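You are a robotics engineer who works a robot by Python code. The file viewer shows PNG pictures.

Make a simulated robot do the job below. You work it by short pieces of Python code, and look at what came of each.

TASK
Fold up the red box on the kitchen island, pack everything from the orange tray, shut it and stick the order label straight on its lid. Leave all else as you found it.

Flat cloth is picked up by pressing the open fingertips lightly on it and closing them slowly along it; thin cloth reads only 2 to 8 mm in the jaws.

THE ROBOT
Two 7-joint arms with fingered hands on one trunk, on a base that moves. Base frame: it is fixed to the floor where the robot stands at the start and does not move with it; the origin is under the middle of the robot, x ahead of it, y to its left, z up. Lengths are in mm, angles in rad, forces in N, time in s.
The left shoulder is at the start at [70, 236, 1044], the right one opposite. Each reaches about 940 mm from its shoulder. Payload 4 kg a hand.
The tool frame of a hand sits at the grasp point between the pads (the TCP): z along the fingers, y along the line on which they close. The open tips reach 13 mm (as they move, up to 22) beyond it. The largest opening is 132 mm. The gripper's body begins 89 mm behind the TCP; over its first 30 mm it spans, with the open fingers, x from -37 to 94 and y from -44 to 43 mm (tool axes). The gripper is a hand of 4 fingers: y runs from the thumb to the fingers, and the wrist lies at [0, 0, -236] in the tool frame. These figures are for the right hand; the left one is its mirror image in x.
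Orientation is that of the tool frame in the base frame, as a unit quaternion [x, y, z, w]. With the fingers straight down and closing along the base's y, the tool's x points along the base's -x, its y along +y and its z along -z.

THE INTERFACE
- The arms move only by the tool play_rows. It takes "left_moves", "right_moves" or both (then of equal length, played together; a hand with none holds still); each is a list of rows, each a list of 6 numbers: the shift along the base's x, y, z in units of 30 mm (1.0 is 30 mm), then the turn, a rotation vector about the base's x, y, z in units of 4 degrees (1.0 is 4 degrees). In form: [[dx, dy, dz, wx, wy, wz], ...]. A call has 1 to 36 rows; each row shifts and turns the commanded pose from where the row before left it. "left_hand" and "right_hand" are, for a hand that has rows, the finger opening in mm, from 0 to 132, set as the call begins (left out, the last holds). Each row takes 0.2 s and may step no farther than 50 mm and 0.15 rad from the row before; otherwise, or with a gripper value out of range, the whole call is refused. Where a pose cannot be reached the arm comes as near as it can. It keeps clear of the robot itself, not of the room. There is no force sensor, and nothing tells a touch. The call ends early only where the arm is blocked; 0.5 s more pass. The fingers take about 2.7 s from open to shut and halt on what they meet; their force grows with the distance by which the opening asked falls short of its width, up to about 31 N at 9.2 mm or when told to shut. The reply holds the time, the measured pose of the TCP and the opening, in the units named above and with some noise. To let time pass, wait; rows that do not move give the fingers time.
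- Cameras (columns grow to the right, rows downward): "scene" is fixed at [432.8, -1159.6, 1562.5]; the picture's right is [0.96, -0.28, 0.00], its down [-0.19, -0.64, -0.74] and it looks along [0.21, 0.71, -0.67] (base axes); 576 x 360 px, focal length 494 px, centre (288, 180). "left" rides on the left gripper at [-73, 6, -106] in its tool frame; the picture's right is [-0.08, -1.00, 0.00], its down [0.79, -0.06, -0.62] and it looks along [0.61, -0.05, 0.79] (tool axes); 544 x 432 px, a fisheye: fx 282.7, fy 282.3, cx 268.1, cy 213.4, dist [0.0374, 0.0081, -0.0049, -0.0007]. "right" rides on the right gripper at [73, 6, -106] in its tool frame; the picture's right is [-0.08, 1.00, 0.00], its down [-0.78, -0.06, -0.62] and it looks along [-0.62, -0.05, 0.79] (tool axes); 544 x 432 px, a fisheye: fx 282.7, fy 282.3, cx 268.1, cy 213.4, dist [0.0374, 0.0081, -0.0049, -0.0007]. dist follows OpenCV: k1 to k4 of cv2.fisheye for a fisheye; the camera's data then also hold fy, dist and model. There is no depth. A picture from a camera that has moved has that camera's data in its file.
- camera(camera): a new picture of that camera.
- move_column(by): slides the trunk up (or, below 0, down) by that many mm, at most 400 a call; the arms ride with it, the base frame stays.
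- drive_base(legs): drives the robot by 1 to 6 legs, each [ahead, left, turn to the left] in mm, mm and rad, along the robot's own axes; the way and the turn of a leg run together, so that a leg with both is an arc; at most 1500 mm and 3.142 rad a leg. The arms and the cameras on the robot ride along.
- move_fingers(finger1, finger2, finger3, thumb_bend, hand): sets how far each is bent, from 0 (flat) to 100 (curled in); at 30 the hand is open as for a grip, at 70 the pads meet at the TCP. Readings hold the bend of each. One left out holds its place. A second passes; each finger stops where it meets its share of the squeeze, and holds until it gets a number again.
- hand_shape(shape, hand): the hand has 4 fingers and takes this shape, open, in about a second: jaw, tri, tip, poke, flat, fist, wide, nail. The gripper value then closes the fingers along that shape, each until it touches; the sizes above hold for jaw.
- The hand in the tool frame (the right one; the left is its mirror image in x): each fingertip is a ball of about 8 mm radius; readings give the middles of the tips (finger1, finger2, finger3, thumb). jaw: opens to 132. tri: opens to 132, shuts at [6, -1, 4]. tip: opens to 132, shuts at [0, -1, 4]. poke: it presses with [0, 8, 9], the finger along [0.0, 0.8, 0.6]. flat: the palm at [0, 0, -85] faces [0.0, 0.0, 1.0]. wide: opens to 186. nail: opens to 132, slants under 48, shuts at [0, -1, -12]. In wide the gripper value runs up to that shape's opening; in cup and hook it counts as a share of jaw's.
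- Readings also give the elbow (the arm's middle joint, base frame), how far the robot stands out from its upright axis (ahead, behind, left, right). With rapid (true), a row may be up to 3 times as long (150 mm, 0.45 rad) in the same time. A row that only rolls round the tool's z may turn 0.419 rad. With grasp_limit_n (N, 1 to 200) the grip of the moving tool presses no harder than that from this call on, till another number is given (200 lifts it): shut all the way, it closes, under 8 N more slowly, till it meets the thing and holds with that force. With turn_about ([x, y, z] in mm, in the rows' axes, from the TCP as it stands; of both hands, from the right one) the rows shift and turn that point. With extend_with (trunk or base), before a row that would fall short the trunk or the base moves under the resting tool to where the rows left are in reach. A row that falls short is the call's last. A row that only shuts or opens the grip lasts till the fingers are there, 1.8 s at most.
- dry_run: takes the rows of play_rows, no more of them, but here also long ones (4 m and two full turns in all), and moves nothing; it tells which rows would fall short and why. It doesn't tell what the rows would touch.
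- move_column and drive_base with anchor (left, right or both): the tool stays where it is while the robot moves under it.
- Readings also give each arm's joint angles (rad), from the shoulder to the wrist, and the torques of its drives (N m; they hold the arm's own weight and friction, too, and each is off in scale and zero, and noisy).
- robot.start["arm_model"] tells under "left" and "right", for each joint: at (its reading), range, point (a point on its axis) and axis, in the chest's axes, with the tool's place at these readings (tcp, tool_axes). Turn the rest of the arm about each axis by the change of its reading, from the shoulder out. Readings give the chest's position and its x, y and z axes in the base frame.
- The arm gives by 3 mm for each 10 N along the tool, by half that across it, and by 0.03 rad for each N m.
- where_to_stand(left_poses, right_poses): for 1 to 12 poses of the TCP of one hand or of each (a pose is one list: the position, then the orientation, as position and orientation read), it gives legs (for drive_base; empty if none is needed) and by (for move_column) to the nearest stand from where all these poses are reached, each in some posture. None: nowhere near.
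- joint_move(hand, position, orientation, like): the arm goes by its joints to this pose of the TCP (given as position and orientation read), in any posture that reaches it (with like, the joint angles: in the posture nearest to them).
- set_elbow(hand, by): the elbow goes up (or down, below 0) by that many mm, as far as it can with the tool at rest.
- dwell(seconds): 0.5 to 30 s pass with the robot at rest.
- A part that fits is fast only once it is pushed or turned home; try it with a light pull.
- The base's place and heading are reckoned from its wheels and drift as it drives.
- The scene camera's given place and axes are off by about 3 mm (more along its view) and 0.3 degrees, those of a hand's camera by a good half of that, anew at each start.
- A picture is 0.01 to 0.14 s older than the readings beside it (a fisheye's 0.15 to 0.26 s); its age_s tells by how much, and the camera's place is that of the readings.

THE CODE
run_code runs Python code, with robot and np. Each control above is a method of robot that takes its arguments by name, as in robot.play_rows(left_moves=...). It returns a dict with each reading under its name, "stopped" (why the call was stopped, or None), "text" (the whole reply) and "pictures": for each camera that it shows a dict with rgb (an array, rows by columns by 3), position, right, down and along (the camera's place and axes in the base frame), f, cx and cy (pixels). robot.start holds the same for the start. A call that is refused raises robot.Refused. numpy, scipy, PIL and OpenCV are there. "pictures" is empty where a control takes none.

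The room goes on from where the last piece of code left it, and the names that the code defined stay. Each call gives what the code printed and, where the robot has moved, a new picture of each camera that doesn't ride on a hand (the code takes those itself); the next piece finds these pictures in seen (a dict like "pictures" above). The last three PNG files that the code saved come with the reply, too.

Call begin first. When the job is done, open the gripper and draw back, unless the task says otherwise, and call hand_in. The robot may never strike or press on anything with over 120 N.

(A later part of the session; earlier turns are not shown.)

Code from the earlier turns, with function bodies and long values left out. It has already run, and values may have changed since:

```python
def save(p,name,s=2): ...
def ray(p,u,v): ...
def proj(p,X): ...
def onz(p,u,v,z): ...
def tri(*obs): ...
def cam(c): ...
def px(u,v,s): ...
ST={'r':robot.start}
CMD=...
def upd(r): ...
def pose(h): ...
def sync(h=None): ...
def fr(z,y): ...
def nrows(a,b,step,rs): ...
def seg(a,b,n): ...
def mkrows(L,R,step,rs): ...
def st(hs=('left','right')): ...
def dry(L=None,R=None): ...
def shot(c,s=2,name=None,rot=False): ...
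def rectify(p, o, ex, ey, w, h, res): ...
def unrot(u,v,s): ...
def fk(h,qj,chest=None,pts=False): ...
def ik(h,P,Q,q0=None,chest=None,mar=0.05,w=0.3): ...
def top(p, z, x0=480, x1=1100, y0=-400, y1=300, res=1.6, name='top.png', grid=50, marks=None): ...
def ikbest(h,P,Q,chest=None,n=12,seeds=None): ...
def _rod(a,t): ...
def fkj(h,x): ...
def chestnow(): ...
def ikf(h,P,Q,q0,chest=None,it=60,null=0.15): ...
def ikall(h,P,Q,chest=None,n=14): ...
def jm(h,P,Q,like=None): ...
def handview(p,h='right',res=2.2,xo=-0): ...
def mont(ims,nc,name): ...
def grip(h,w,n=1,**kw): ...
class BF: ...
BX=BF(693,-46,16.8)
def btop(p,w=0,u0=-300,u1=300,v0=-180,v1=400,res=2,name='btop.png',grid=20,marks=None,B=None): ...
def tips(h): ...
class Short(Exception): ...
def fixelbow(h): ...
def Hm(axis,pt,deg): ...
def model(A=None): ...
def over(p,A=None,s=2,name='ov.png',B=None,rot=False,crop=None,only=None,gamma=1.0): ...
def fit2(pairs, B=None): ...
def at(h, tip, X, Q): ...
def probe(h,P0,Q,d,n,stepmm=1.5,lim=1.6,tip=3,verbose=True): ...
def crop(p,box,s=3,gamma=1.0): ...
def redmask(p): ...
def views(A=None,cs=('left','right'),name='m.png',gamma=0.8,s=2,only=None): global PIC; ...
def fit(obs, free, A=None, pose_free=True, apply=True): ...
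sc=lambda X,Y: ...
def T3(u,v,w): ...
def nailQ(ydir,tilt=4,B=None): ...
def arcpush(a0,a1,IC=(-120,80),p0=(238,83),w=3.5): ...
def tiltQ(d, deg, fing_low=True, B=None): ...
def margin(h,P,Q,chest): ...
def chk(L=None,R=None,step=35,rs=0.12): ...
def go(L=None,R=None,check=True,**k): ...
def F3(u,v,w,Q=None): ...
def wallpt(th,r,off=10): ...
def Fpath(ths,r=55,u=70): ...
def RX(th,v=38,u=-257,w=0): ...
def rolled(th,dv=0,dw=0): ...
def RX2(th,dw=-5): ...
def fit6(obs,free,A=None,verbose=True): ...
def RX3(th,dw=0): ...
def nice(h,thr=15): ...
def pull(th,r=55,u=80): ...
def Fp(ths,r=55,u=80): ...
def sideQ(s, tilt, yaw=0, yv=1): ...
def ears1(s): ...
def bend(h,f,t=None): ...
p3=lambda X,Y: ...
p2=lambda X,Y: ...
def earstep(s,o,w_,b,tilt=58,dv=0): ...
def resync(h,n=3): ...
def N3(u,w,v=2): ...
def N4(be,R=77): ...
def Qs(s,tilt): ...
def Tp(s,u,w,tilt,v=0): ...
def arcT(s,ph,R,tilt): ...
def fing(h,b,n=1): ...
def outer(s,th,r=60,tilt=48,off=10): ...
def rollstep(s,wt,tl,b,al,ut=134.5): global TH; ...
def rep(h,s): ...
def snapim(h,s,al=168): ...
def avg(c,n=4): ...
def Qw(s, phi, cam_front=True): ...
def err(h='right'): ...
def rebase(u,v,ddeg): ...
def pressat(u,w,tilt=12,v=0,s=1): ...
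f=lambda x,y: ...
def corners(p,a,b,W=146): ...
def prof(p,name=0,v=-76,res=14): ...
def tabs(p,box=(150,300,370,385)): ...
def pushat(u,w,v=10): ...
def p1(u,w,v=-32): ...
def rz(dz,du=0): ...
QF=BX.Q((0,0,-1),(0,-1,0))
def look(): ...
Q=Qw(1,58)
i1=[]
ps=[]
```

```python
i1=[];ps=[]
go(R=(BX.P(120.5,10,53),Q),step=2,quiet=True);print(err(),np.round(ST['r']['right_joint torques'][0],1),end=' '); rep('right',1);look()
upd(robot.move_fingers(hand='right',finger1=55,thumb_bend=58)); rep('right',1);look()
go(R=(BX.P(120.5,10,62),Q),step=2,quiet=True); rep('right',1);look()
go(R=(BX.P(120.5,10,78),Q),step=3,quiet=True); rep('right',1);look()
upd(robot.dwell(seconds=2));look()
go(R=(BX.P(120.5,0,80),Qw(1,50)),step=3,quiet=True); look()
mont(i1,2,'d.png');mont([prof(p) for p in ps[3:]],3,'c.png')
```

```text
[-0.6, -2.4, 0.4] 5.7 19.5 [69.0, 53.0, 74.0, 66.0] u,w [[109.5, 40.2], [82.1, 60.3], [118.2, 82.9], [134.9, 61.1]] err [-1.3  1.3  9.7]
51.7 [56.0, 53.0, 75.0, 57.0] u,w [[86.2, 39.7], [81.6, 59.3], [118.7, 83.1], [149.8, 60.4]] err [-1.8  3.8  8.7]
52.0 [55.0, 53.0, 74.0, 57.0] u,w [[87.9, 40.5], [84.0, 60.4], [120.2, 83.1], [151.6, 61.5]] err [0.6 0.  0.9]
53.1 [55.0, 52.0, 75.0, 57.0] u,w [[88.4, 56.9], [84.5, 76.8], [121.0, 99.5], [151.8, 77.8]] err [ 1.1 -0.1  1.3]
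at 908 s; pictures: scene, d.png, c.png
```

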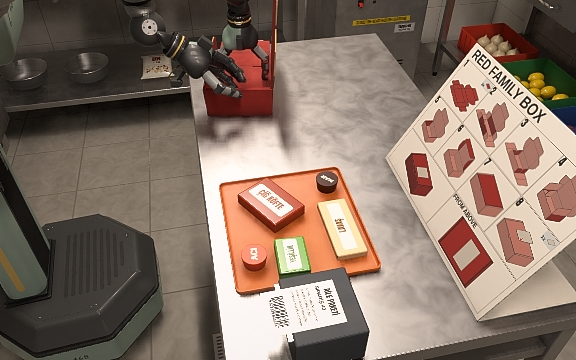

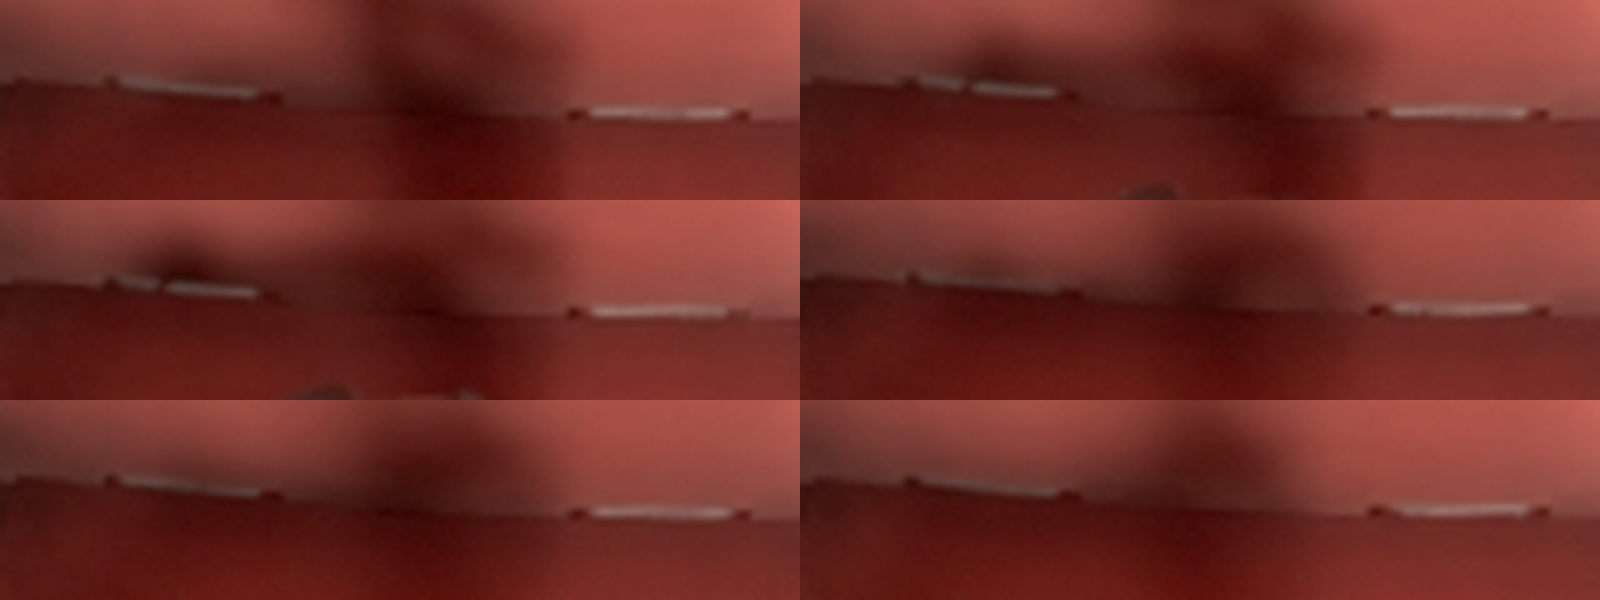

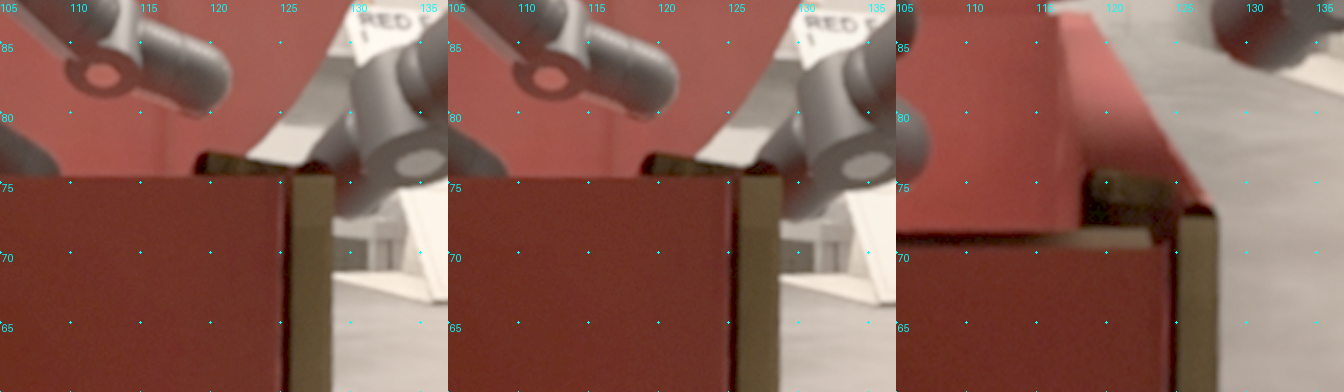

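```python
go(R=(BX.P(121,0,95),Qw(1,40)),step=8,rh=50,quiet=True,grasp_limit_n=200)
go(R=(BX.P(121,0,90),Qw(1,0)),step=8,quiet=True)
nice('right')
go(R=(BX.P(121.5,0,50),Qw(1,0)),step=8,quiet=True)
grip('right',0,8,grasp_limit_n=15); rep('right',1)
go(L=[(BX.P(-40,0,30),QF),(BX.P(-70,0,110),QF)],step=12,quiet=True)
B2=BF(615,-20,-4.5,862)
go(R=(B2.P(121.5,0,50),B2.Q((0,0,-1),(-1,0,0))),L=(B2.P(-70,-5,110),B2.Q((0,0,-1),(0,-1,0))),step=2,rs=0.015,quiet=True); 
BX.set(615,-20,-4.5);QF=BX.Q((0,0,-1),(0,-1,0));QHL=BX.Q((0,0,-1),(1,0,0))
pl=avg('left',4)
btop(pl,0,-170,150,-110,110,4,'btop.png',grid=10)
views({'F':87},('left',),0.7)
```

```text
7.3 [69.0, 69.0, 69.0, 67.0] u,w [[111.1, 44.7], [110.7, 46.3], [109.9, 46.9], [132.7, 47.8]] err [-0.8  0.8  0.7]
at 923 s; pictures: scene, btop.png, ov_left.png
```

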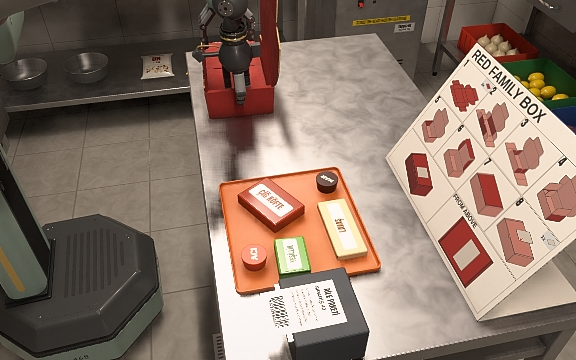

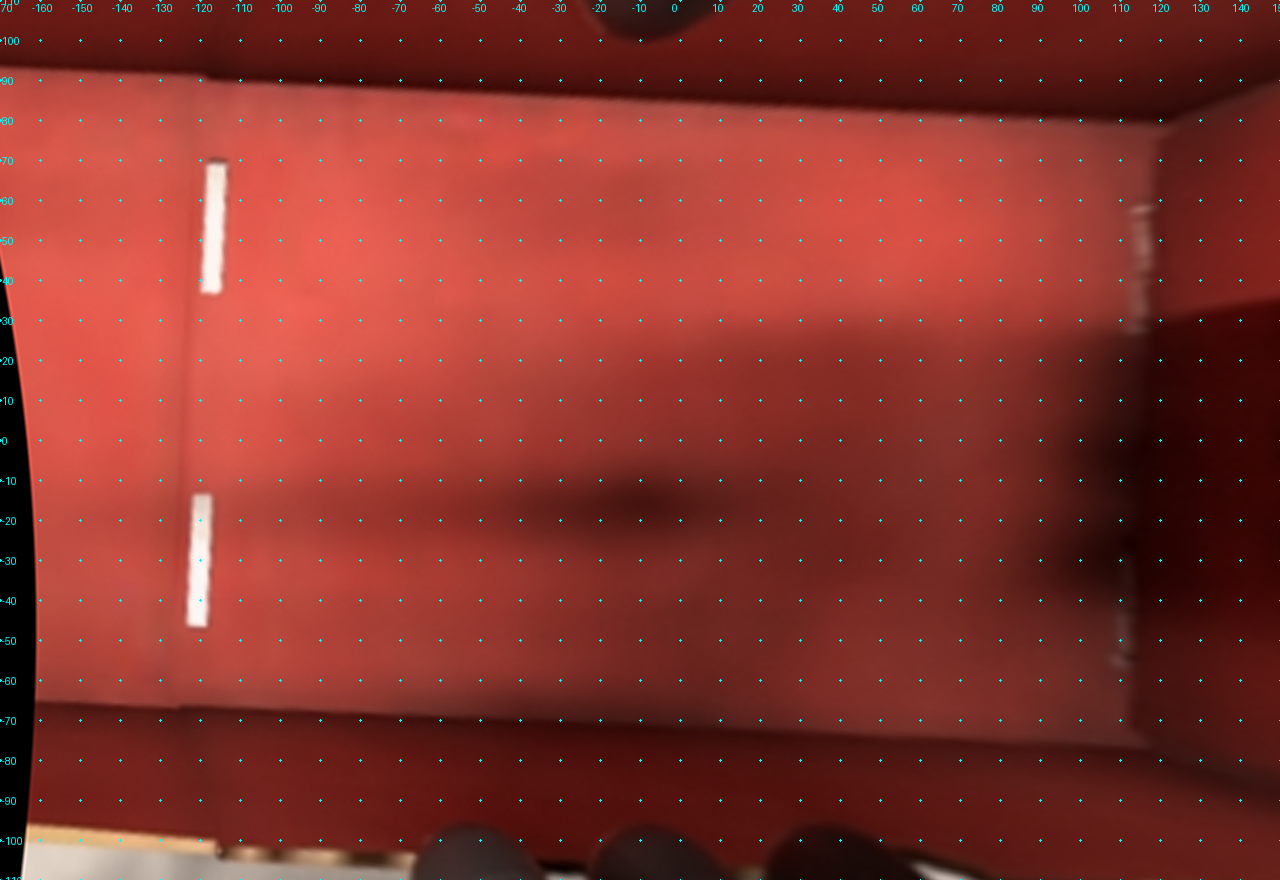

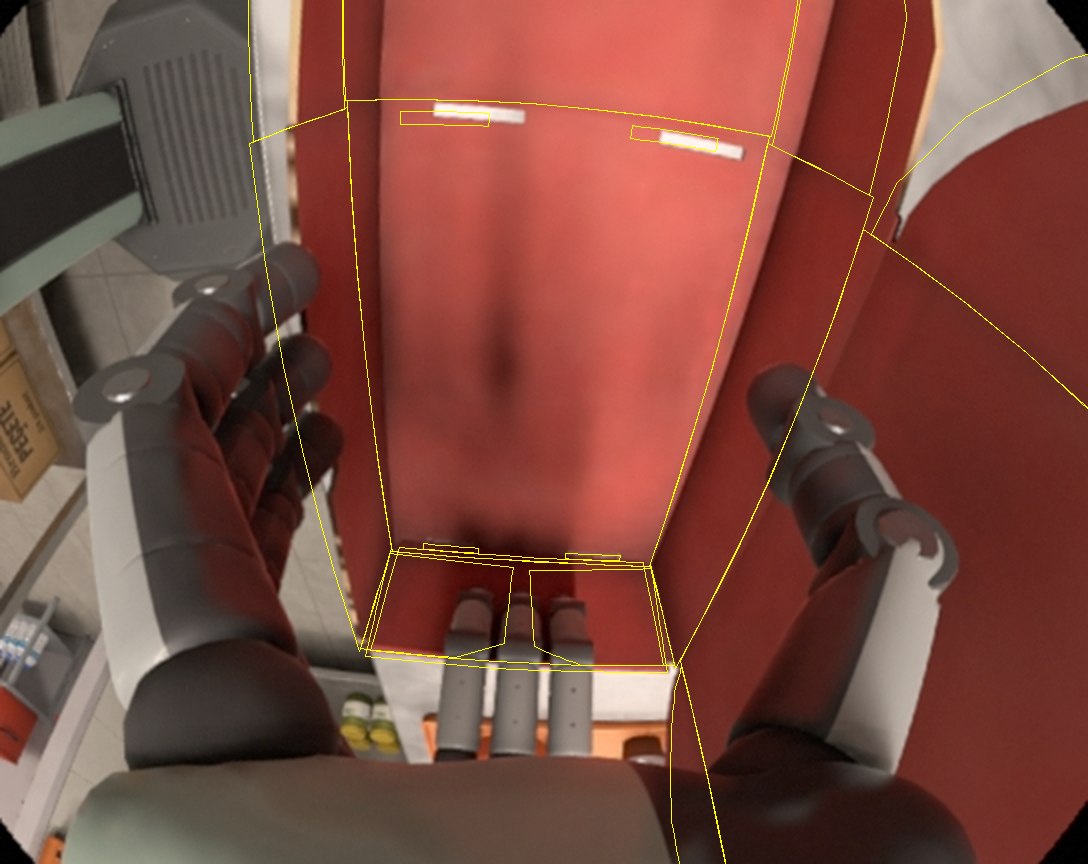

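```python
rebase(-0.9,6.3,-2.6);QF=BX.Q((0,0,-1),(0,-1,0));QHL=BX.Q((0,0,-1),(1,0,0));QHR=BX.Q((0,0,-1),(-1,0,0))
grip('right',50,5,grasp_limit_n=200)
go(R=(BX.P(121.5,-5,115),QHR),step=12,quiet=True)
TH=np.array([0,-33.2,4.7])
poses={'ear0':(BX.P(-180,0,22),sideQ(-1,58)),'ear1':(BX.P(-100,0,22),sideQ(-1,58)),'lift':Tp(-1,270,-12,35),'arc':arcT(-1,70,96,35),'out68':outer(-1,90,59,68),'roll':Tp(-1,134,45,-7),'lock':(BX.P(-121,10,60),Qw(-1,58))}
print(np.round(BX.M.T@sideQ(-1,58).as_matrix(),2))
def best(h,P,Q,seed=None):
    b=None
    for j7 in(-2,0,2):
        s=np.array(seed if seed is not None else ST['r'][h+'_joint angles']);s[6]=j7
        x,e,m,el=ikf(h,P,Q,s)
        if e<3 and (b is None or m>b[0]):b=(m,x)
    return b
for d in ((0,0,0),(50,0,0),(100,0,0),(50,-60,0),(50,60,0),(50,0,-80),(100,0,-80)):
    o=[]
    for k,(P,Q) in poses.items():
        b=best('left',P-np.array(d),Q);o.append((k,round(b[0],2),round(b[1][6],1)) if b else (k,None))
    b=best('right',BX.P(45,0,4)-np.array(d),QHR)
    print(d,o,'R',b and round(b[0],2))
```

```text
BX [621.4 -19.6 862. ] -7.1
[[-0.5  0.   0.8]
 [ 0.   1.  -0. ]
 [-0.8 -0.  -0.5]]
(0, 0, 0) [('ear0', np.float64(0.72), np.float64(2.2)), ('ear1', np.float64(0.72), np.float64(2.3)), ('lift', np.float64(0.56), np.float64(0.6)), ('arc', np.float64(0.59), np.float64(0.9)), ('out68', np.float64(0.87), np.float64(0.8)), ('roll', np.float64(0.29), np.float64(1.1)), ('lock', np.float64(0.5), np.float64(0.7))] R 0.36
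(50, 0, 0) [('ear0', np.float64(0.71), np.float64(2.2)), ('ear1', np.float64(0.71), np.float64(2.3)), ('lift', np.float64(0.56), np.float64(0.6)), ('arc', np.float64(0.59), np.float64(1.0)), ('out68', np.float64(0.88), np.float64(0.9)), ('roll', np.float64(0.33), np.float64(1.2)), ('lock', np.float64(0.36), np.float64(0.7))] R 0.38
(100, 0, 0) [('ear0', np.float64(0.73), np.float64(2.2)), ('ear1', np.float64(0.68), np.float64(2.3)), ('lift', np.float64(0.56), np.float64(0.7)), ('arc', np.float64(0.59), np.float64(1.1)), ('out68', np.float64(0.82), np.float64(0.9)), ('roll', np.float64(0.36), np.float64(1.4)), ('lock', np.float64(0.21), np.float64(0.3))] R 0.39
(50, -60, 0) [('ear0', np.float64(0.69), np.float64(2.1)), ('ear1', np.float64(0.72), np.float64(2.2)), ('lift', np.float64(0.52), np.float64(0.5)), ('arc', np.float64(0.55), np.float64(0.9)), ('out68', np.float64(0.84), np.float64(0.8)), ('roll', np.float64(0.32), np.float64(1.2)), ('lock', np.float64(0.28), np.float64(0.5))] R 0.39
(50, 60, 0) [('ear0', np.float64(0.72), np.float64(2.3)), ('ear1', np.float64(0.66), np.float64(2.3)), ('lift', np.float64(0.6), np.float64(0.8)), ('arc', np.float64(0.63), np.float64(1.1)), ('out68', np.float64(0.91), np.float64(0.9)), ('roll', np.float64(0.26), np.float64(1.3)), ('lock', np.float64(0.44), np.float64(0.2))] R 0.36
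(50, 0, -80) [('ear0', np.float64(0.66), np.float64(2.3)), ('ear1', np.float64(0.6), np.float64(2.4)), ('lift', np.float64(0.51), np.float64(0.7)), ('arc', np.float64(0.57), np.float64(1.1)), ('out68', np.float64(0.91), np.float64(1.0)), ('roll', np.float64(0.33), np.float64(1.2)), ('lock', np.float64(0.28), np.float64(1.8))] R 0.37
(100, 0, -80) [('ear0', np.float64(0.65), np.float64(2.4)), ('ear1', np.float64(0.54), np.float64(2.5)), ('lift', np.float64(0.5), np.float64(0.8)), ('arc', np.float64(0.56), np.float64(1.2)), ('out68', np.float64(0.74), np.float64(1.0)), ('roll', np.float64(0.36), np.float64(1.4)), ('lock', np.float64(0.13), np.float64(2.3))] R 0.38
at 927 s; pictures: scene
```

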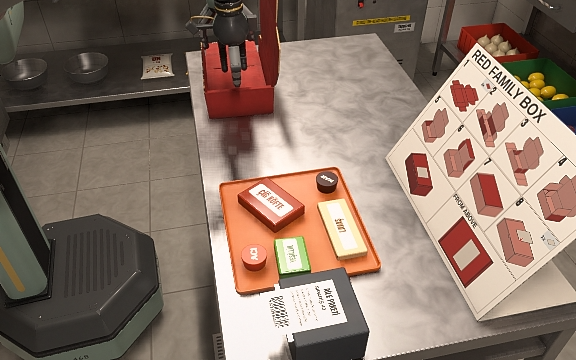

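```python
go(L=[(BX.P(-270,-40,140),QF)],step=25,quiet=True)
go(L=[(BX.P(-270,-40,140),QHL),(BX.P(-270,-40,140),sideQ(-1,20))],step=25,quiet=True)
go(L=[(BX.P(-260,0,70),sideQ(-1,58))],R=[(BX.P(45,0,100),QHR)],rh=92,step=15,quiet=True)
nice('left');nice('right')
go(R=(BX.P(45,0,22),QHR),step=12,quiet=True)
go(R=(BX.P(45,0,4),QHR),step=3)
bend('left',[100,4,100],4);print(ST['r']['left_fingertips'])
go(L=[(BX.P(-230,0,30),sideQ(-1,58))],step=8)
views({'F':87},('left','right','scene'),0.7)
```

```text
elbow right 16 [2.06, 0.26, -2.19, 1.51, -1.1, 0.48, 1.34]
right pos [614.5 -65.1 876.2] err [-1.3 -0.8 10.2] rerr [ 0.6 -1.1  0.6] z [0.02, 0.01, -1.0] y [0.11, 0.99, 0.01] w 90.5 jaw q [1.87, 0.26, -2.19, 1.46, -1.04, 0.34, 1.32]
[[-22.5, -22.4, -30.4], [-0.1, 100.1, -9.9], [23.7, -21.6, -30.2], [0.1, -96.2, -9.2]]
left pos [651.1 208.3 891.9] err [ 1.3 -0.3 -0.1] rerr [-0.  -0.2  0.6] z [-0.09, -0.84, -0.53] y [0.99, -0.11, 0.0] w 70.5 fingers q [1.43, 0.65, -1.79, 0.97, -0.86, 1.04, 2.03]
at 947 s; pictures: scene, ov_left.png, ov_right.png, ov_scene.png
```

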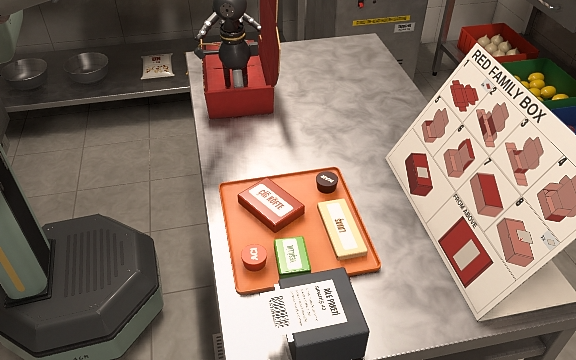

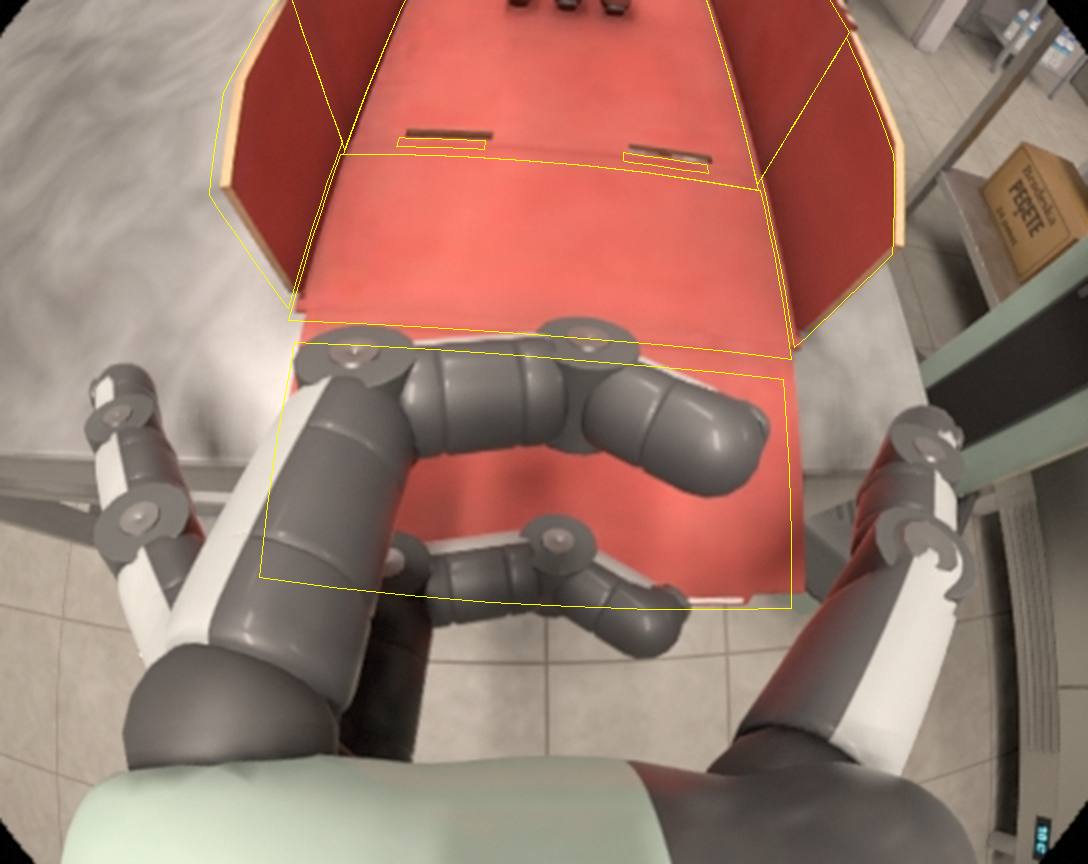

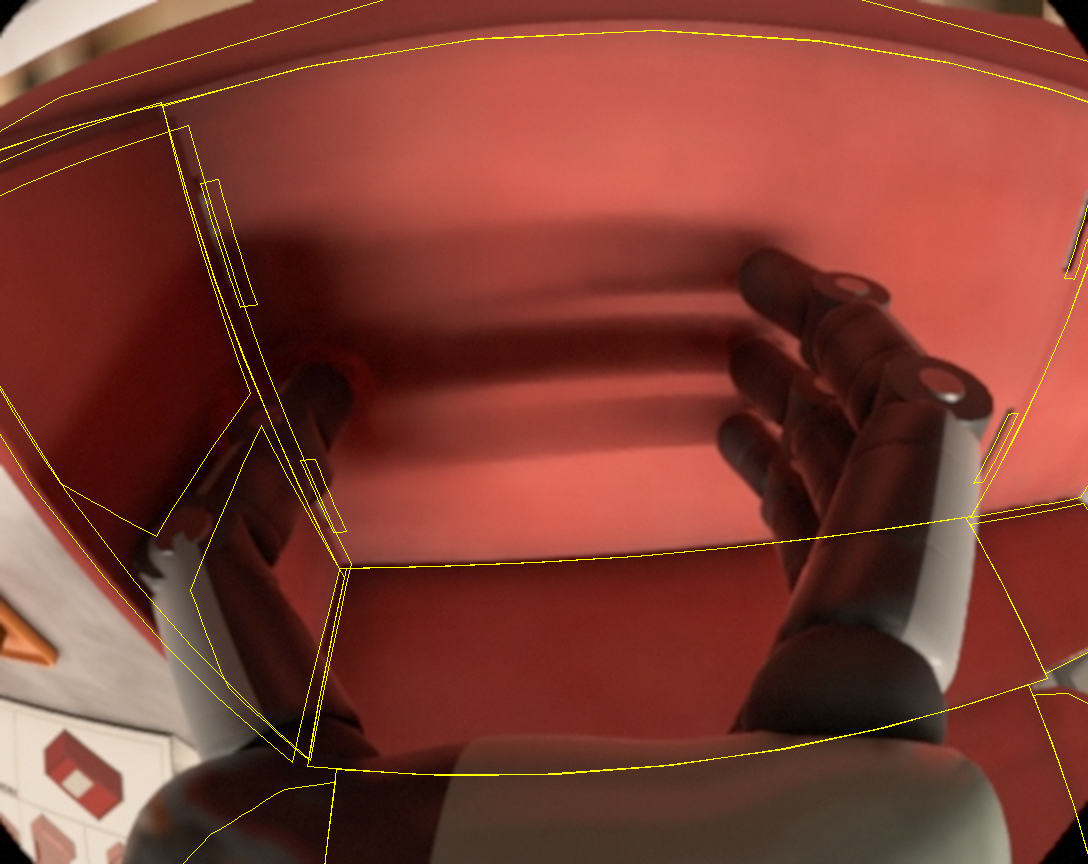

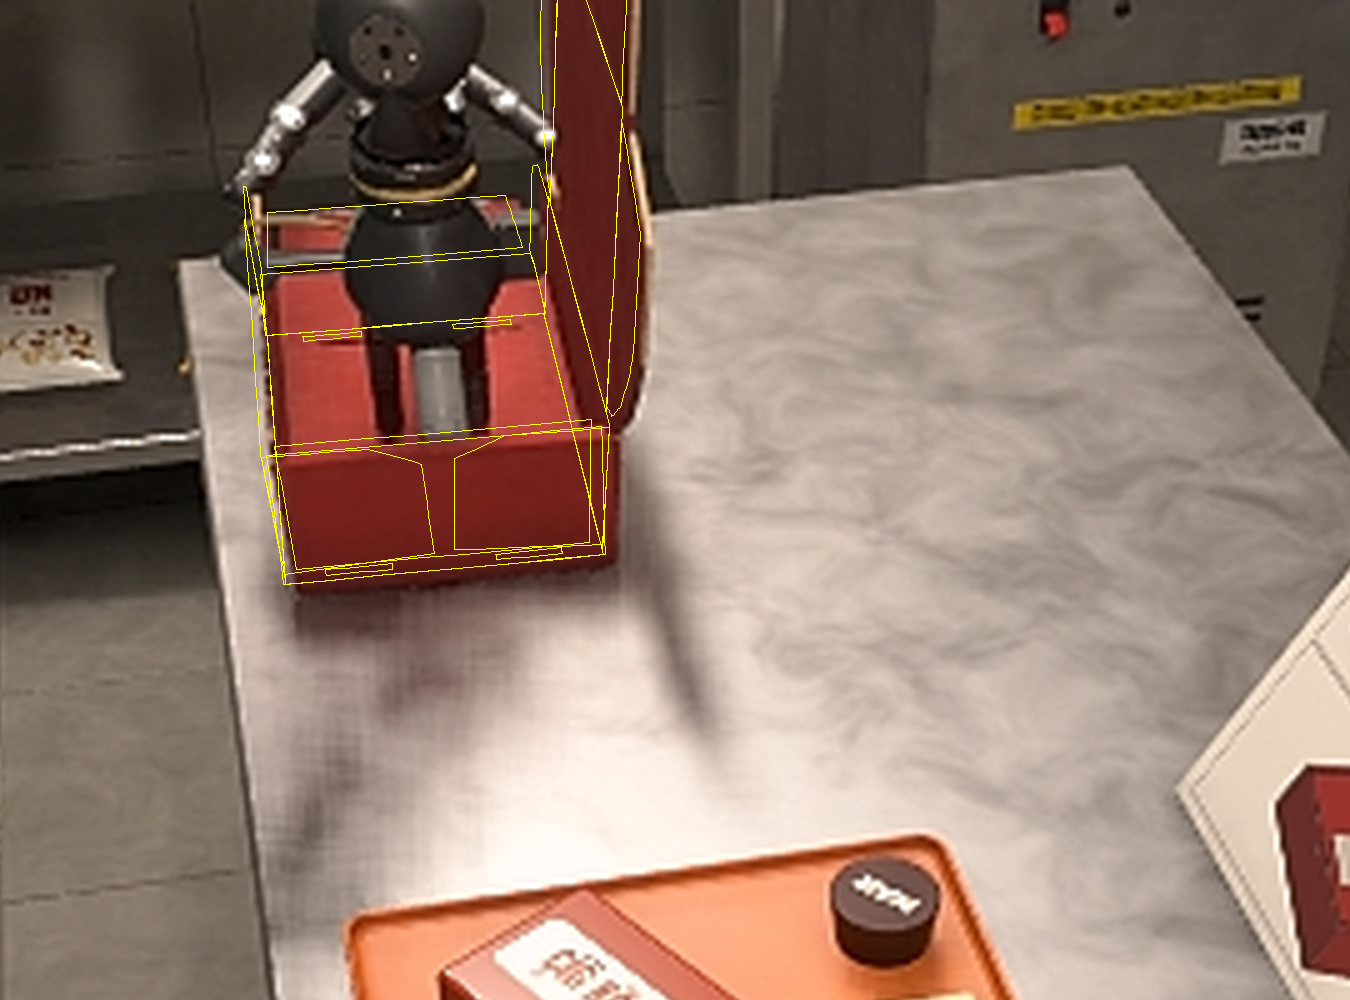

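```python
go(R=[(BX.P(44,0,22),QHR),(BX.P(20,0,22),QHR)],step=5,quiet=True)
go(R=(BX.P(20,0,4),QHR),step=3)
go(L=[(BX.P(-215,0,60),sideQ(-1,58))],step=8,quiet=True)
pl=avg('left',4)
btop(pl,0,-300,0,-120,120,4,'btop.png',grid=10)
views({'F':87},('right',),0.7)
```

```text
right pos [618.8 -39.7 877.6] err [-0.1 -0.3 11.6] rerr [ 0.6 -1.1  0.7] z [0.02, 0.01, -1.0] y [0.11, 0.99, 0.01] w 91.2 jaw q [1.85, 0.2, -2.17, 1.4, -1.06, 0.34, 1.33]
at 952 s; pictures: scene, btop.png, ov_right.png
```

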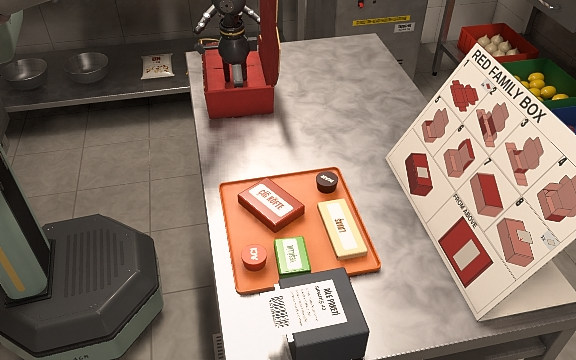

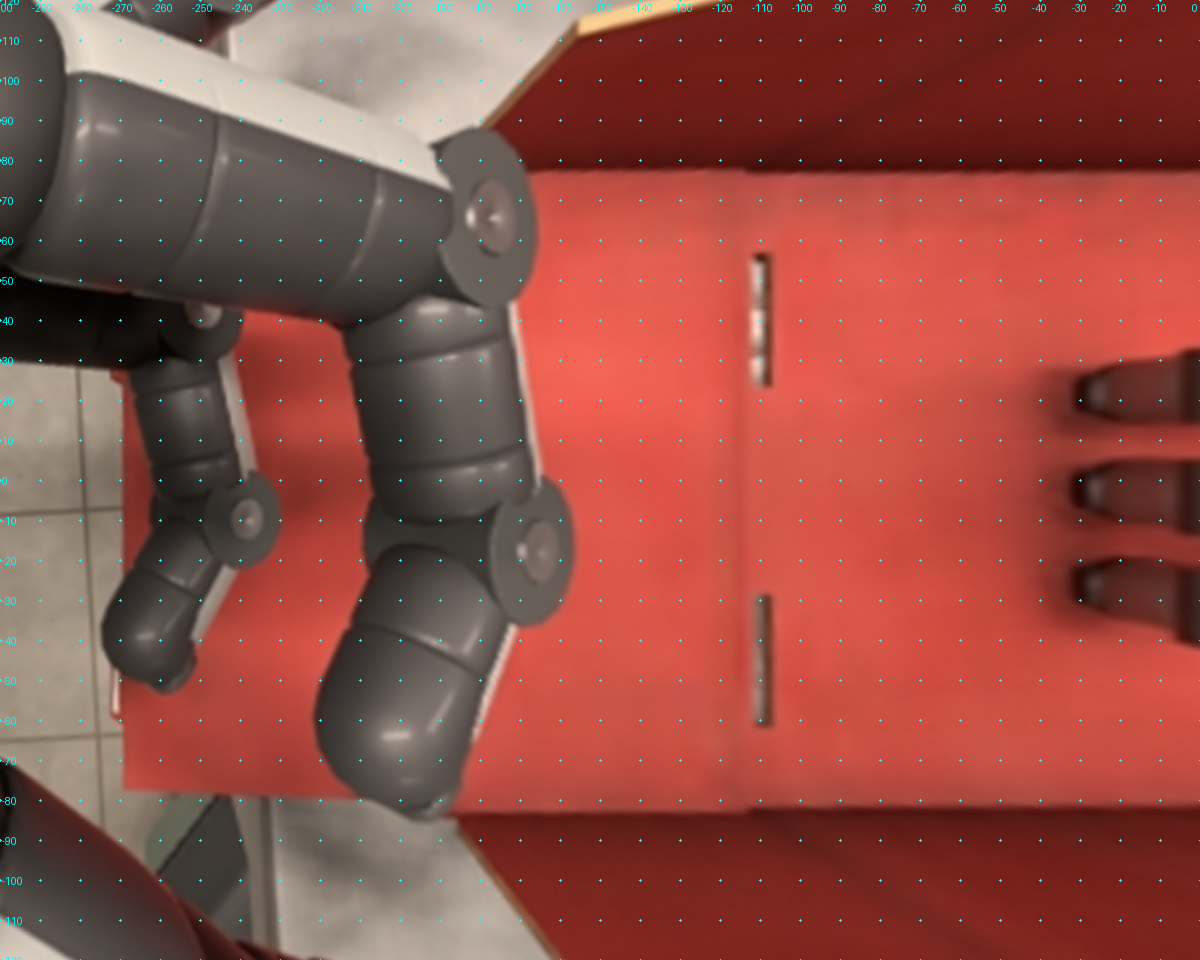

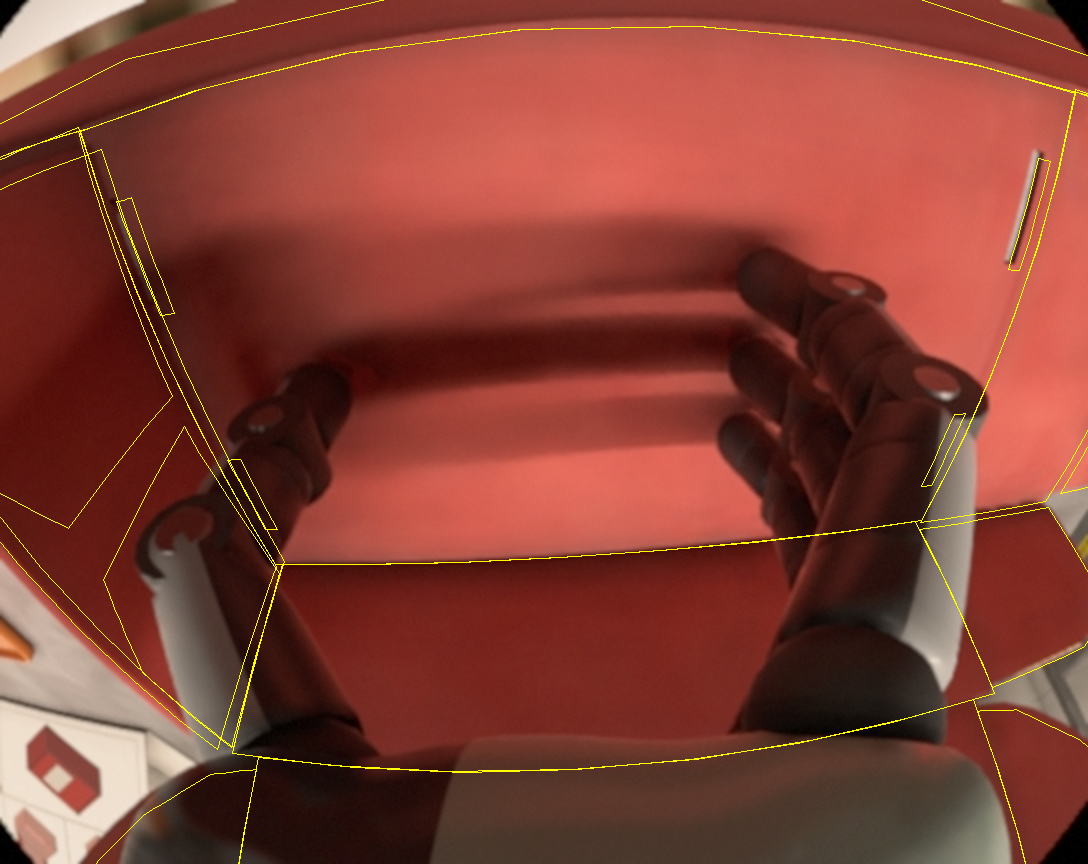

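```python
rebase(6.5,-2.4,0.1);QF=BX.Q((0,0,-1),(0,-1,0));QHL=BX.Q((0,0,-1),(1,0,0));QHR=BX.Q((0,0,-1),(-1,0,0))
go(L=[(BX.P(-225,0,26),sideQ(-1,58))],step=8,quiet=True)
ims=[]
def eim(a): ims.append(over(cam('left'),{'F':87,'FL':a,'BL':a},s=1,name=None,only=['FL','BL'],gamma=0.7))
earstep(-1,52,22,None);eim(0)
for (o,w,b),a in zip([(58,22,20),(64,23,30),(64,23,38),(60,23,46),(52,23,53)],(5,15,27,40,52)):
    earstep(-1,o,w,b);eim(a)
mont(ims,3,'m.png')
```

```text
BX [618.2 -25.8 862. ] -7.0
52 None f2 [-60.9  98.4  27.7] th [-53.3 -88.4  23.8] err [-0.3  0.1  0.1]
58 20 f2 [-60.   90.4  24.7] th [ -68.1 -101.6   30.9] err [0.5 0.5 1.7]
64 30 f2 [-59.7  74.6  20.7] th [-63.3 -84.7  23.1] err [0.8 0.4 0. ]
64 38 f2 [-57.5  53.7  20. ] th [-63.9 -81.2  24.9] err [1.  0.8 0.3]
60 46 f2 [-54.1  50.4  19.6] th [-55.7 -70.   20. ] err [ 0.6  1.  -0.4]
52 53 f2 [-48.2  35.5  20.9] th [-48.8 -67.9  22.3] err [-0.7  1.9  0.4]
at 966 s; pictures: scene, m.png
```

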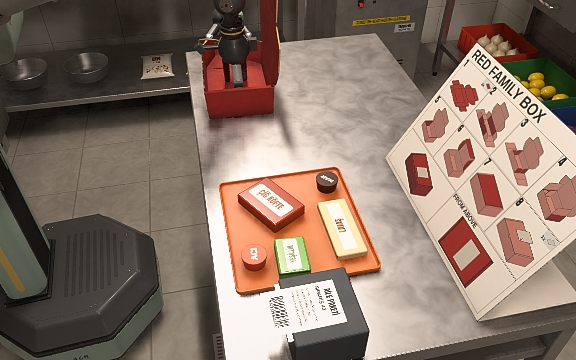

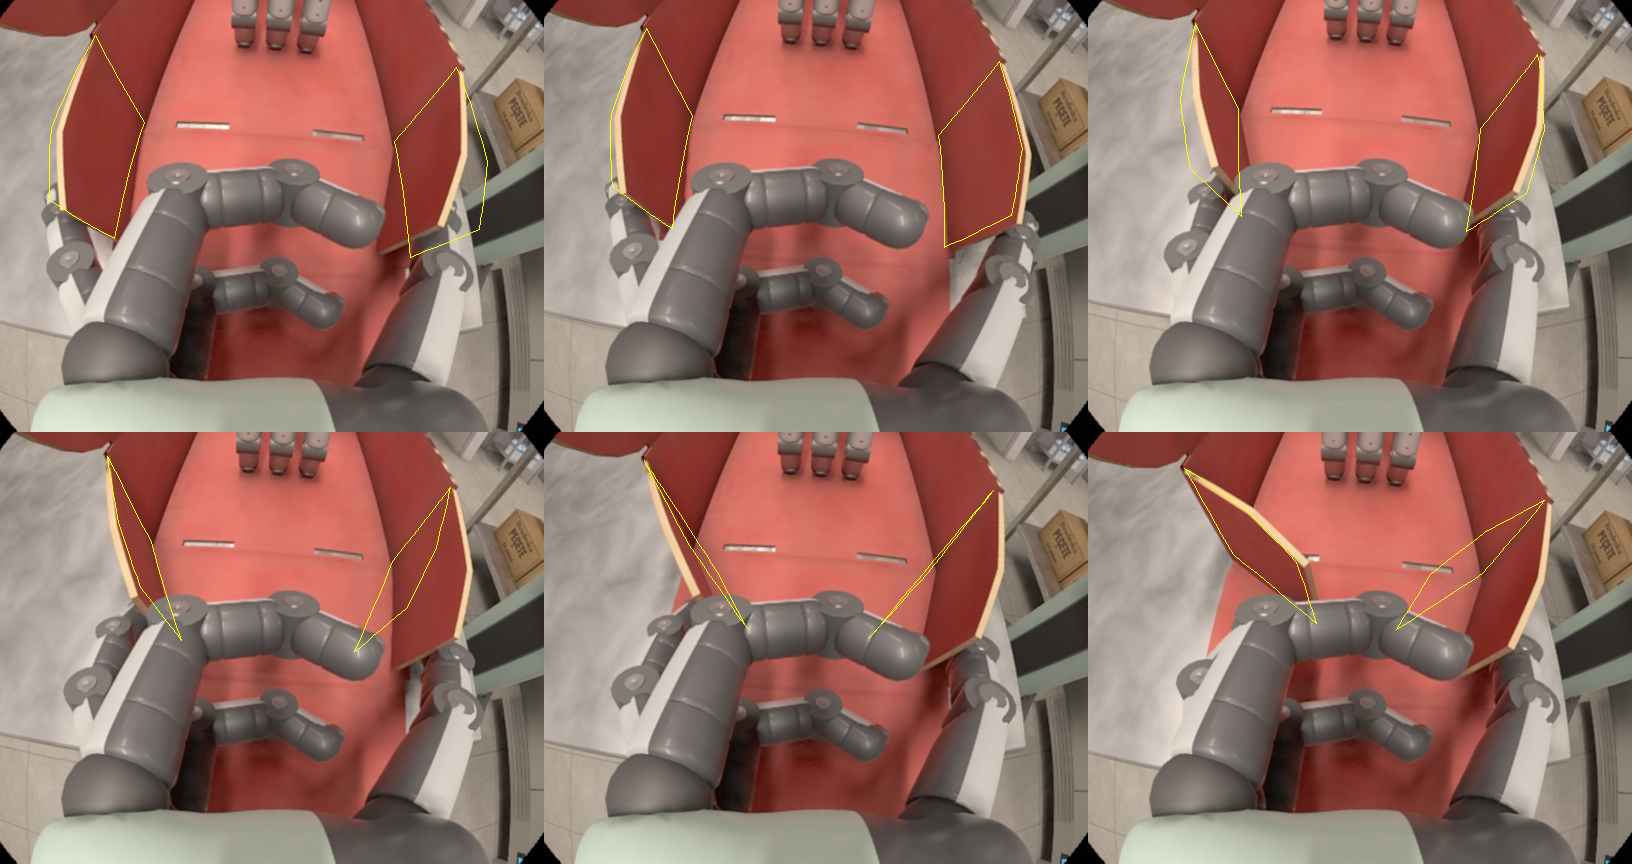

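```python
print(ST['r']['left_bend'],ST['r']['left_fingertips'])
upd(robot.dwell(seconds=1));print(ST['r']['left_bend'],ST['r']['left_fingertips'])
views({'F':87,'FL':15,'BL':55},('left','right'),0.7)
```

```text
[100.0, 54.0, 100.0, 32.0] [[-22.1, -21.6, -43.7], [-0.3, 33.5, 5.5], [22.4, -21.6, -44.5], [-1.0, -69.9, 3.2]]
[100.0, 54.0, 100.0, 32.0] [[-22.1, -21.6, -43.7], [-0.3, 33.5, 5.5], [22.4, -21.6, -44.5], [-1.0, -69.9, 3.2]]
at 967 s; pictures: scene, ov_left.png, ov_right.png
```

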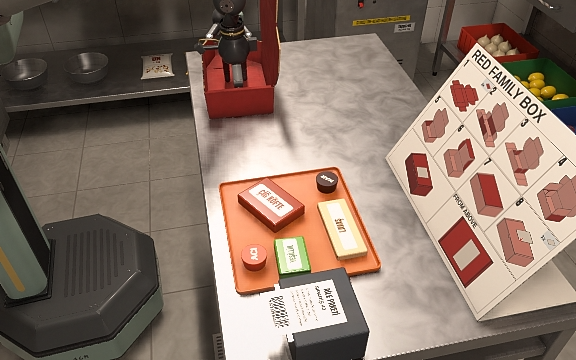

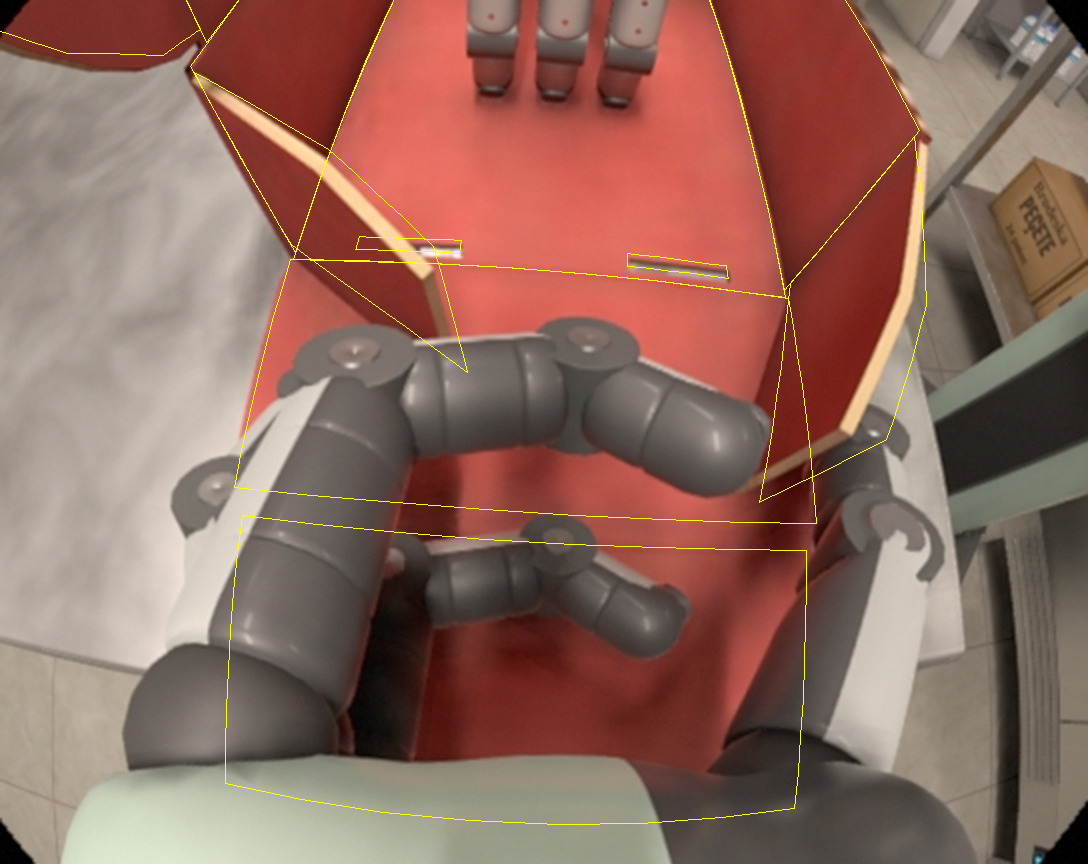

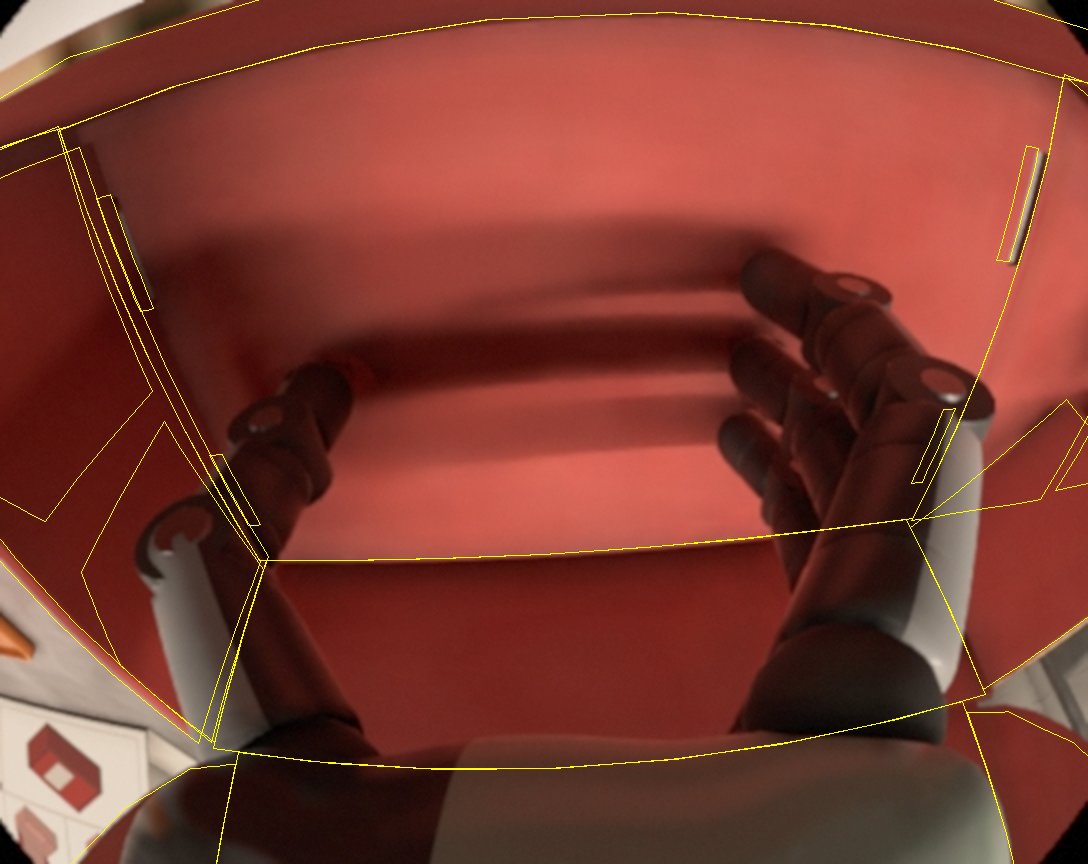

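```python
for tb in (42,53):
    upd(robot.move_fingers(hand='left',thumb_bend=tb));print(ST['r']['left_bend'],ST['r']['left_fingertips'])
views({'F':87,'FL':50,'BL':55},('left',),0.7)
```

```text
[100.0, 57.0, 100.0, 33.0] [[-22.1, -21.6, -43.7], [-0.2, 30.2, 5.1], [22.4, -21.6, -44.5], [-1.0, -69.9, 3.2]]
[100.0, 61.0, 100.0, 33.0] [[-22.1, -21.6, -43.7], [-0.8, 23.7, 2.9], [22.4, -21.6, -44.5], [0.1, -64.1, 4.0]]
at 970 s; pictures: scene, ov_left.png
```

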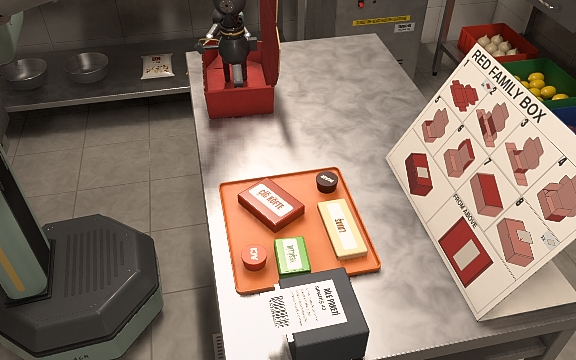

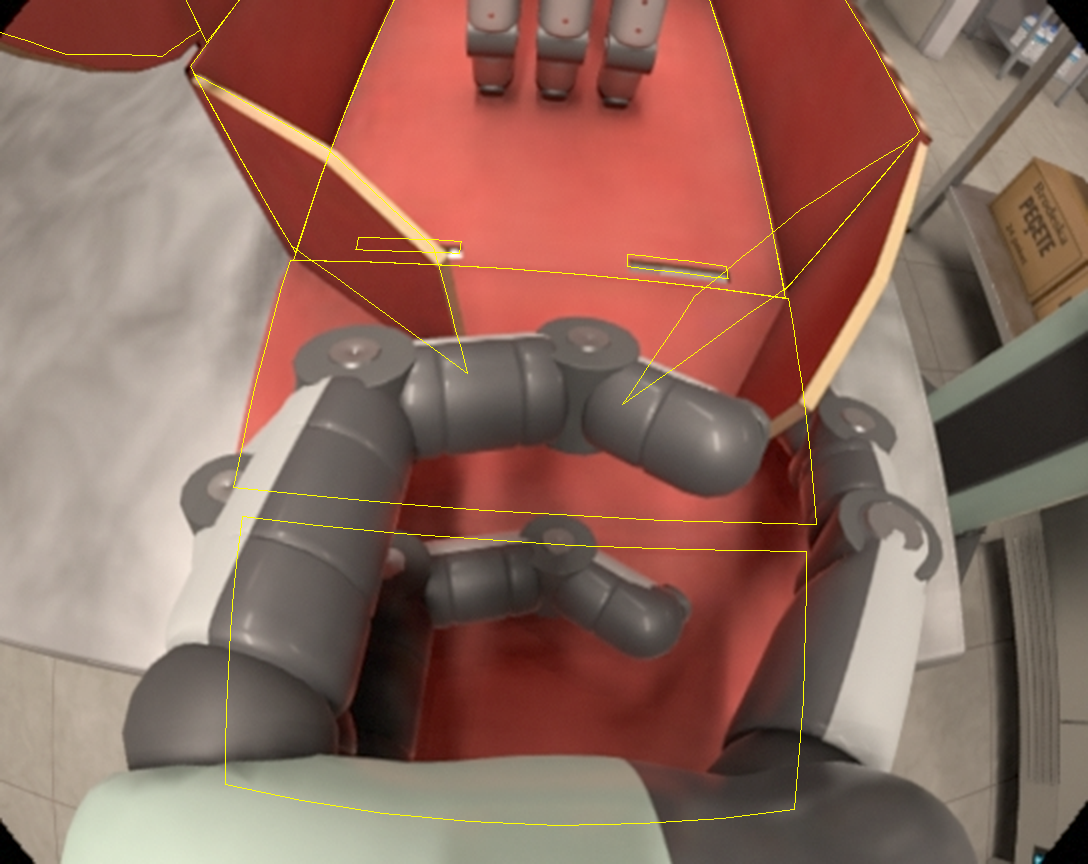

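```python
ims=[]
def es(o,dv,b=None,w=23):
    go(L=(BX.P(-(121.5+o),dv,w),sideQ(-1,58)),step=4,quiet=True)
    if b: upd(robot.move_fingers(hand='left',finger2=b))
    T=BX.inv(tips('left'));print(o,dv,ST['r']['left_bend'],'f2',T[1]+[121.5,0,0],'th',T[3]+[121.5,0,0],'err',BX.inv(pose('left')[0])-BX.inv(CMD['left'][0]))
es(50,12,64);eim(45)
es(44,22,70);eim(55)
es(32,30,74);eim(70)
es(16,32,74);eim(85)
mont(ims,2,'m.png')
```

```text
50 12 [100.0, 61.0, 100.0, 33.0] f2 [-43.1  35.2  18.8] th [-45.7 -50.4  20.6] err [0.4 1.7 0. ]
44 22 [100.0, 63.0, 100.0, 33.0] f2 [-38.4  41.3  18.5] th [-41.  -40.4  20. ] err [-1.1  1.6 -0.6]
32 30 [100.0, 69.0, 100.0, 33.0] f2 [-27.6  40.6  19.8] th [-29.7 -33.7  21. ] err [-0.9  1.5 -0.1]
16 32 [100.0, 73.0, 100.0, 33.0] f2 [-15.4  36.7  22.1] th [-11.9 -34.8  20.4] err [-0.3  1.4 -0.3]
at 979 s; pictures: scene, m.png
```

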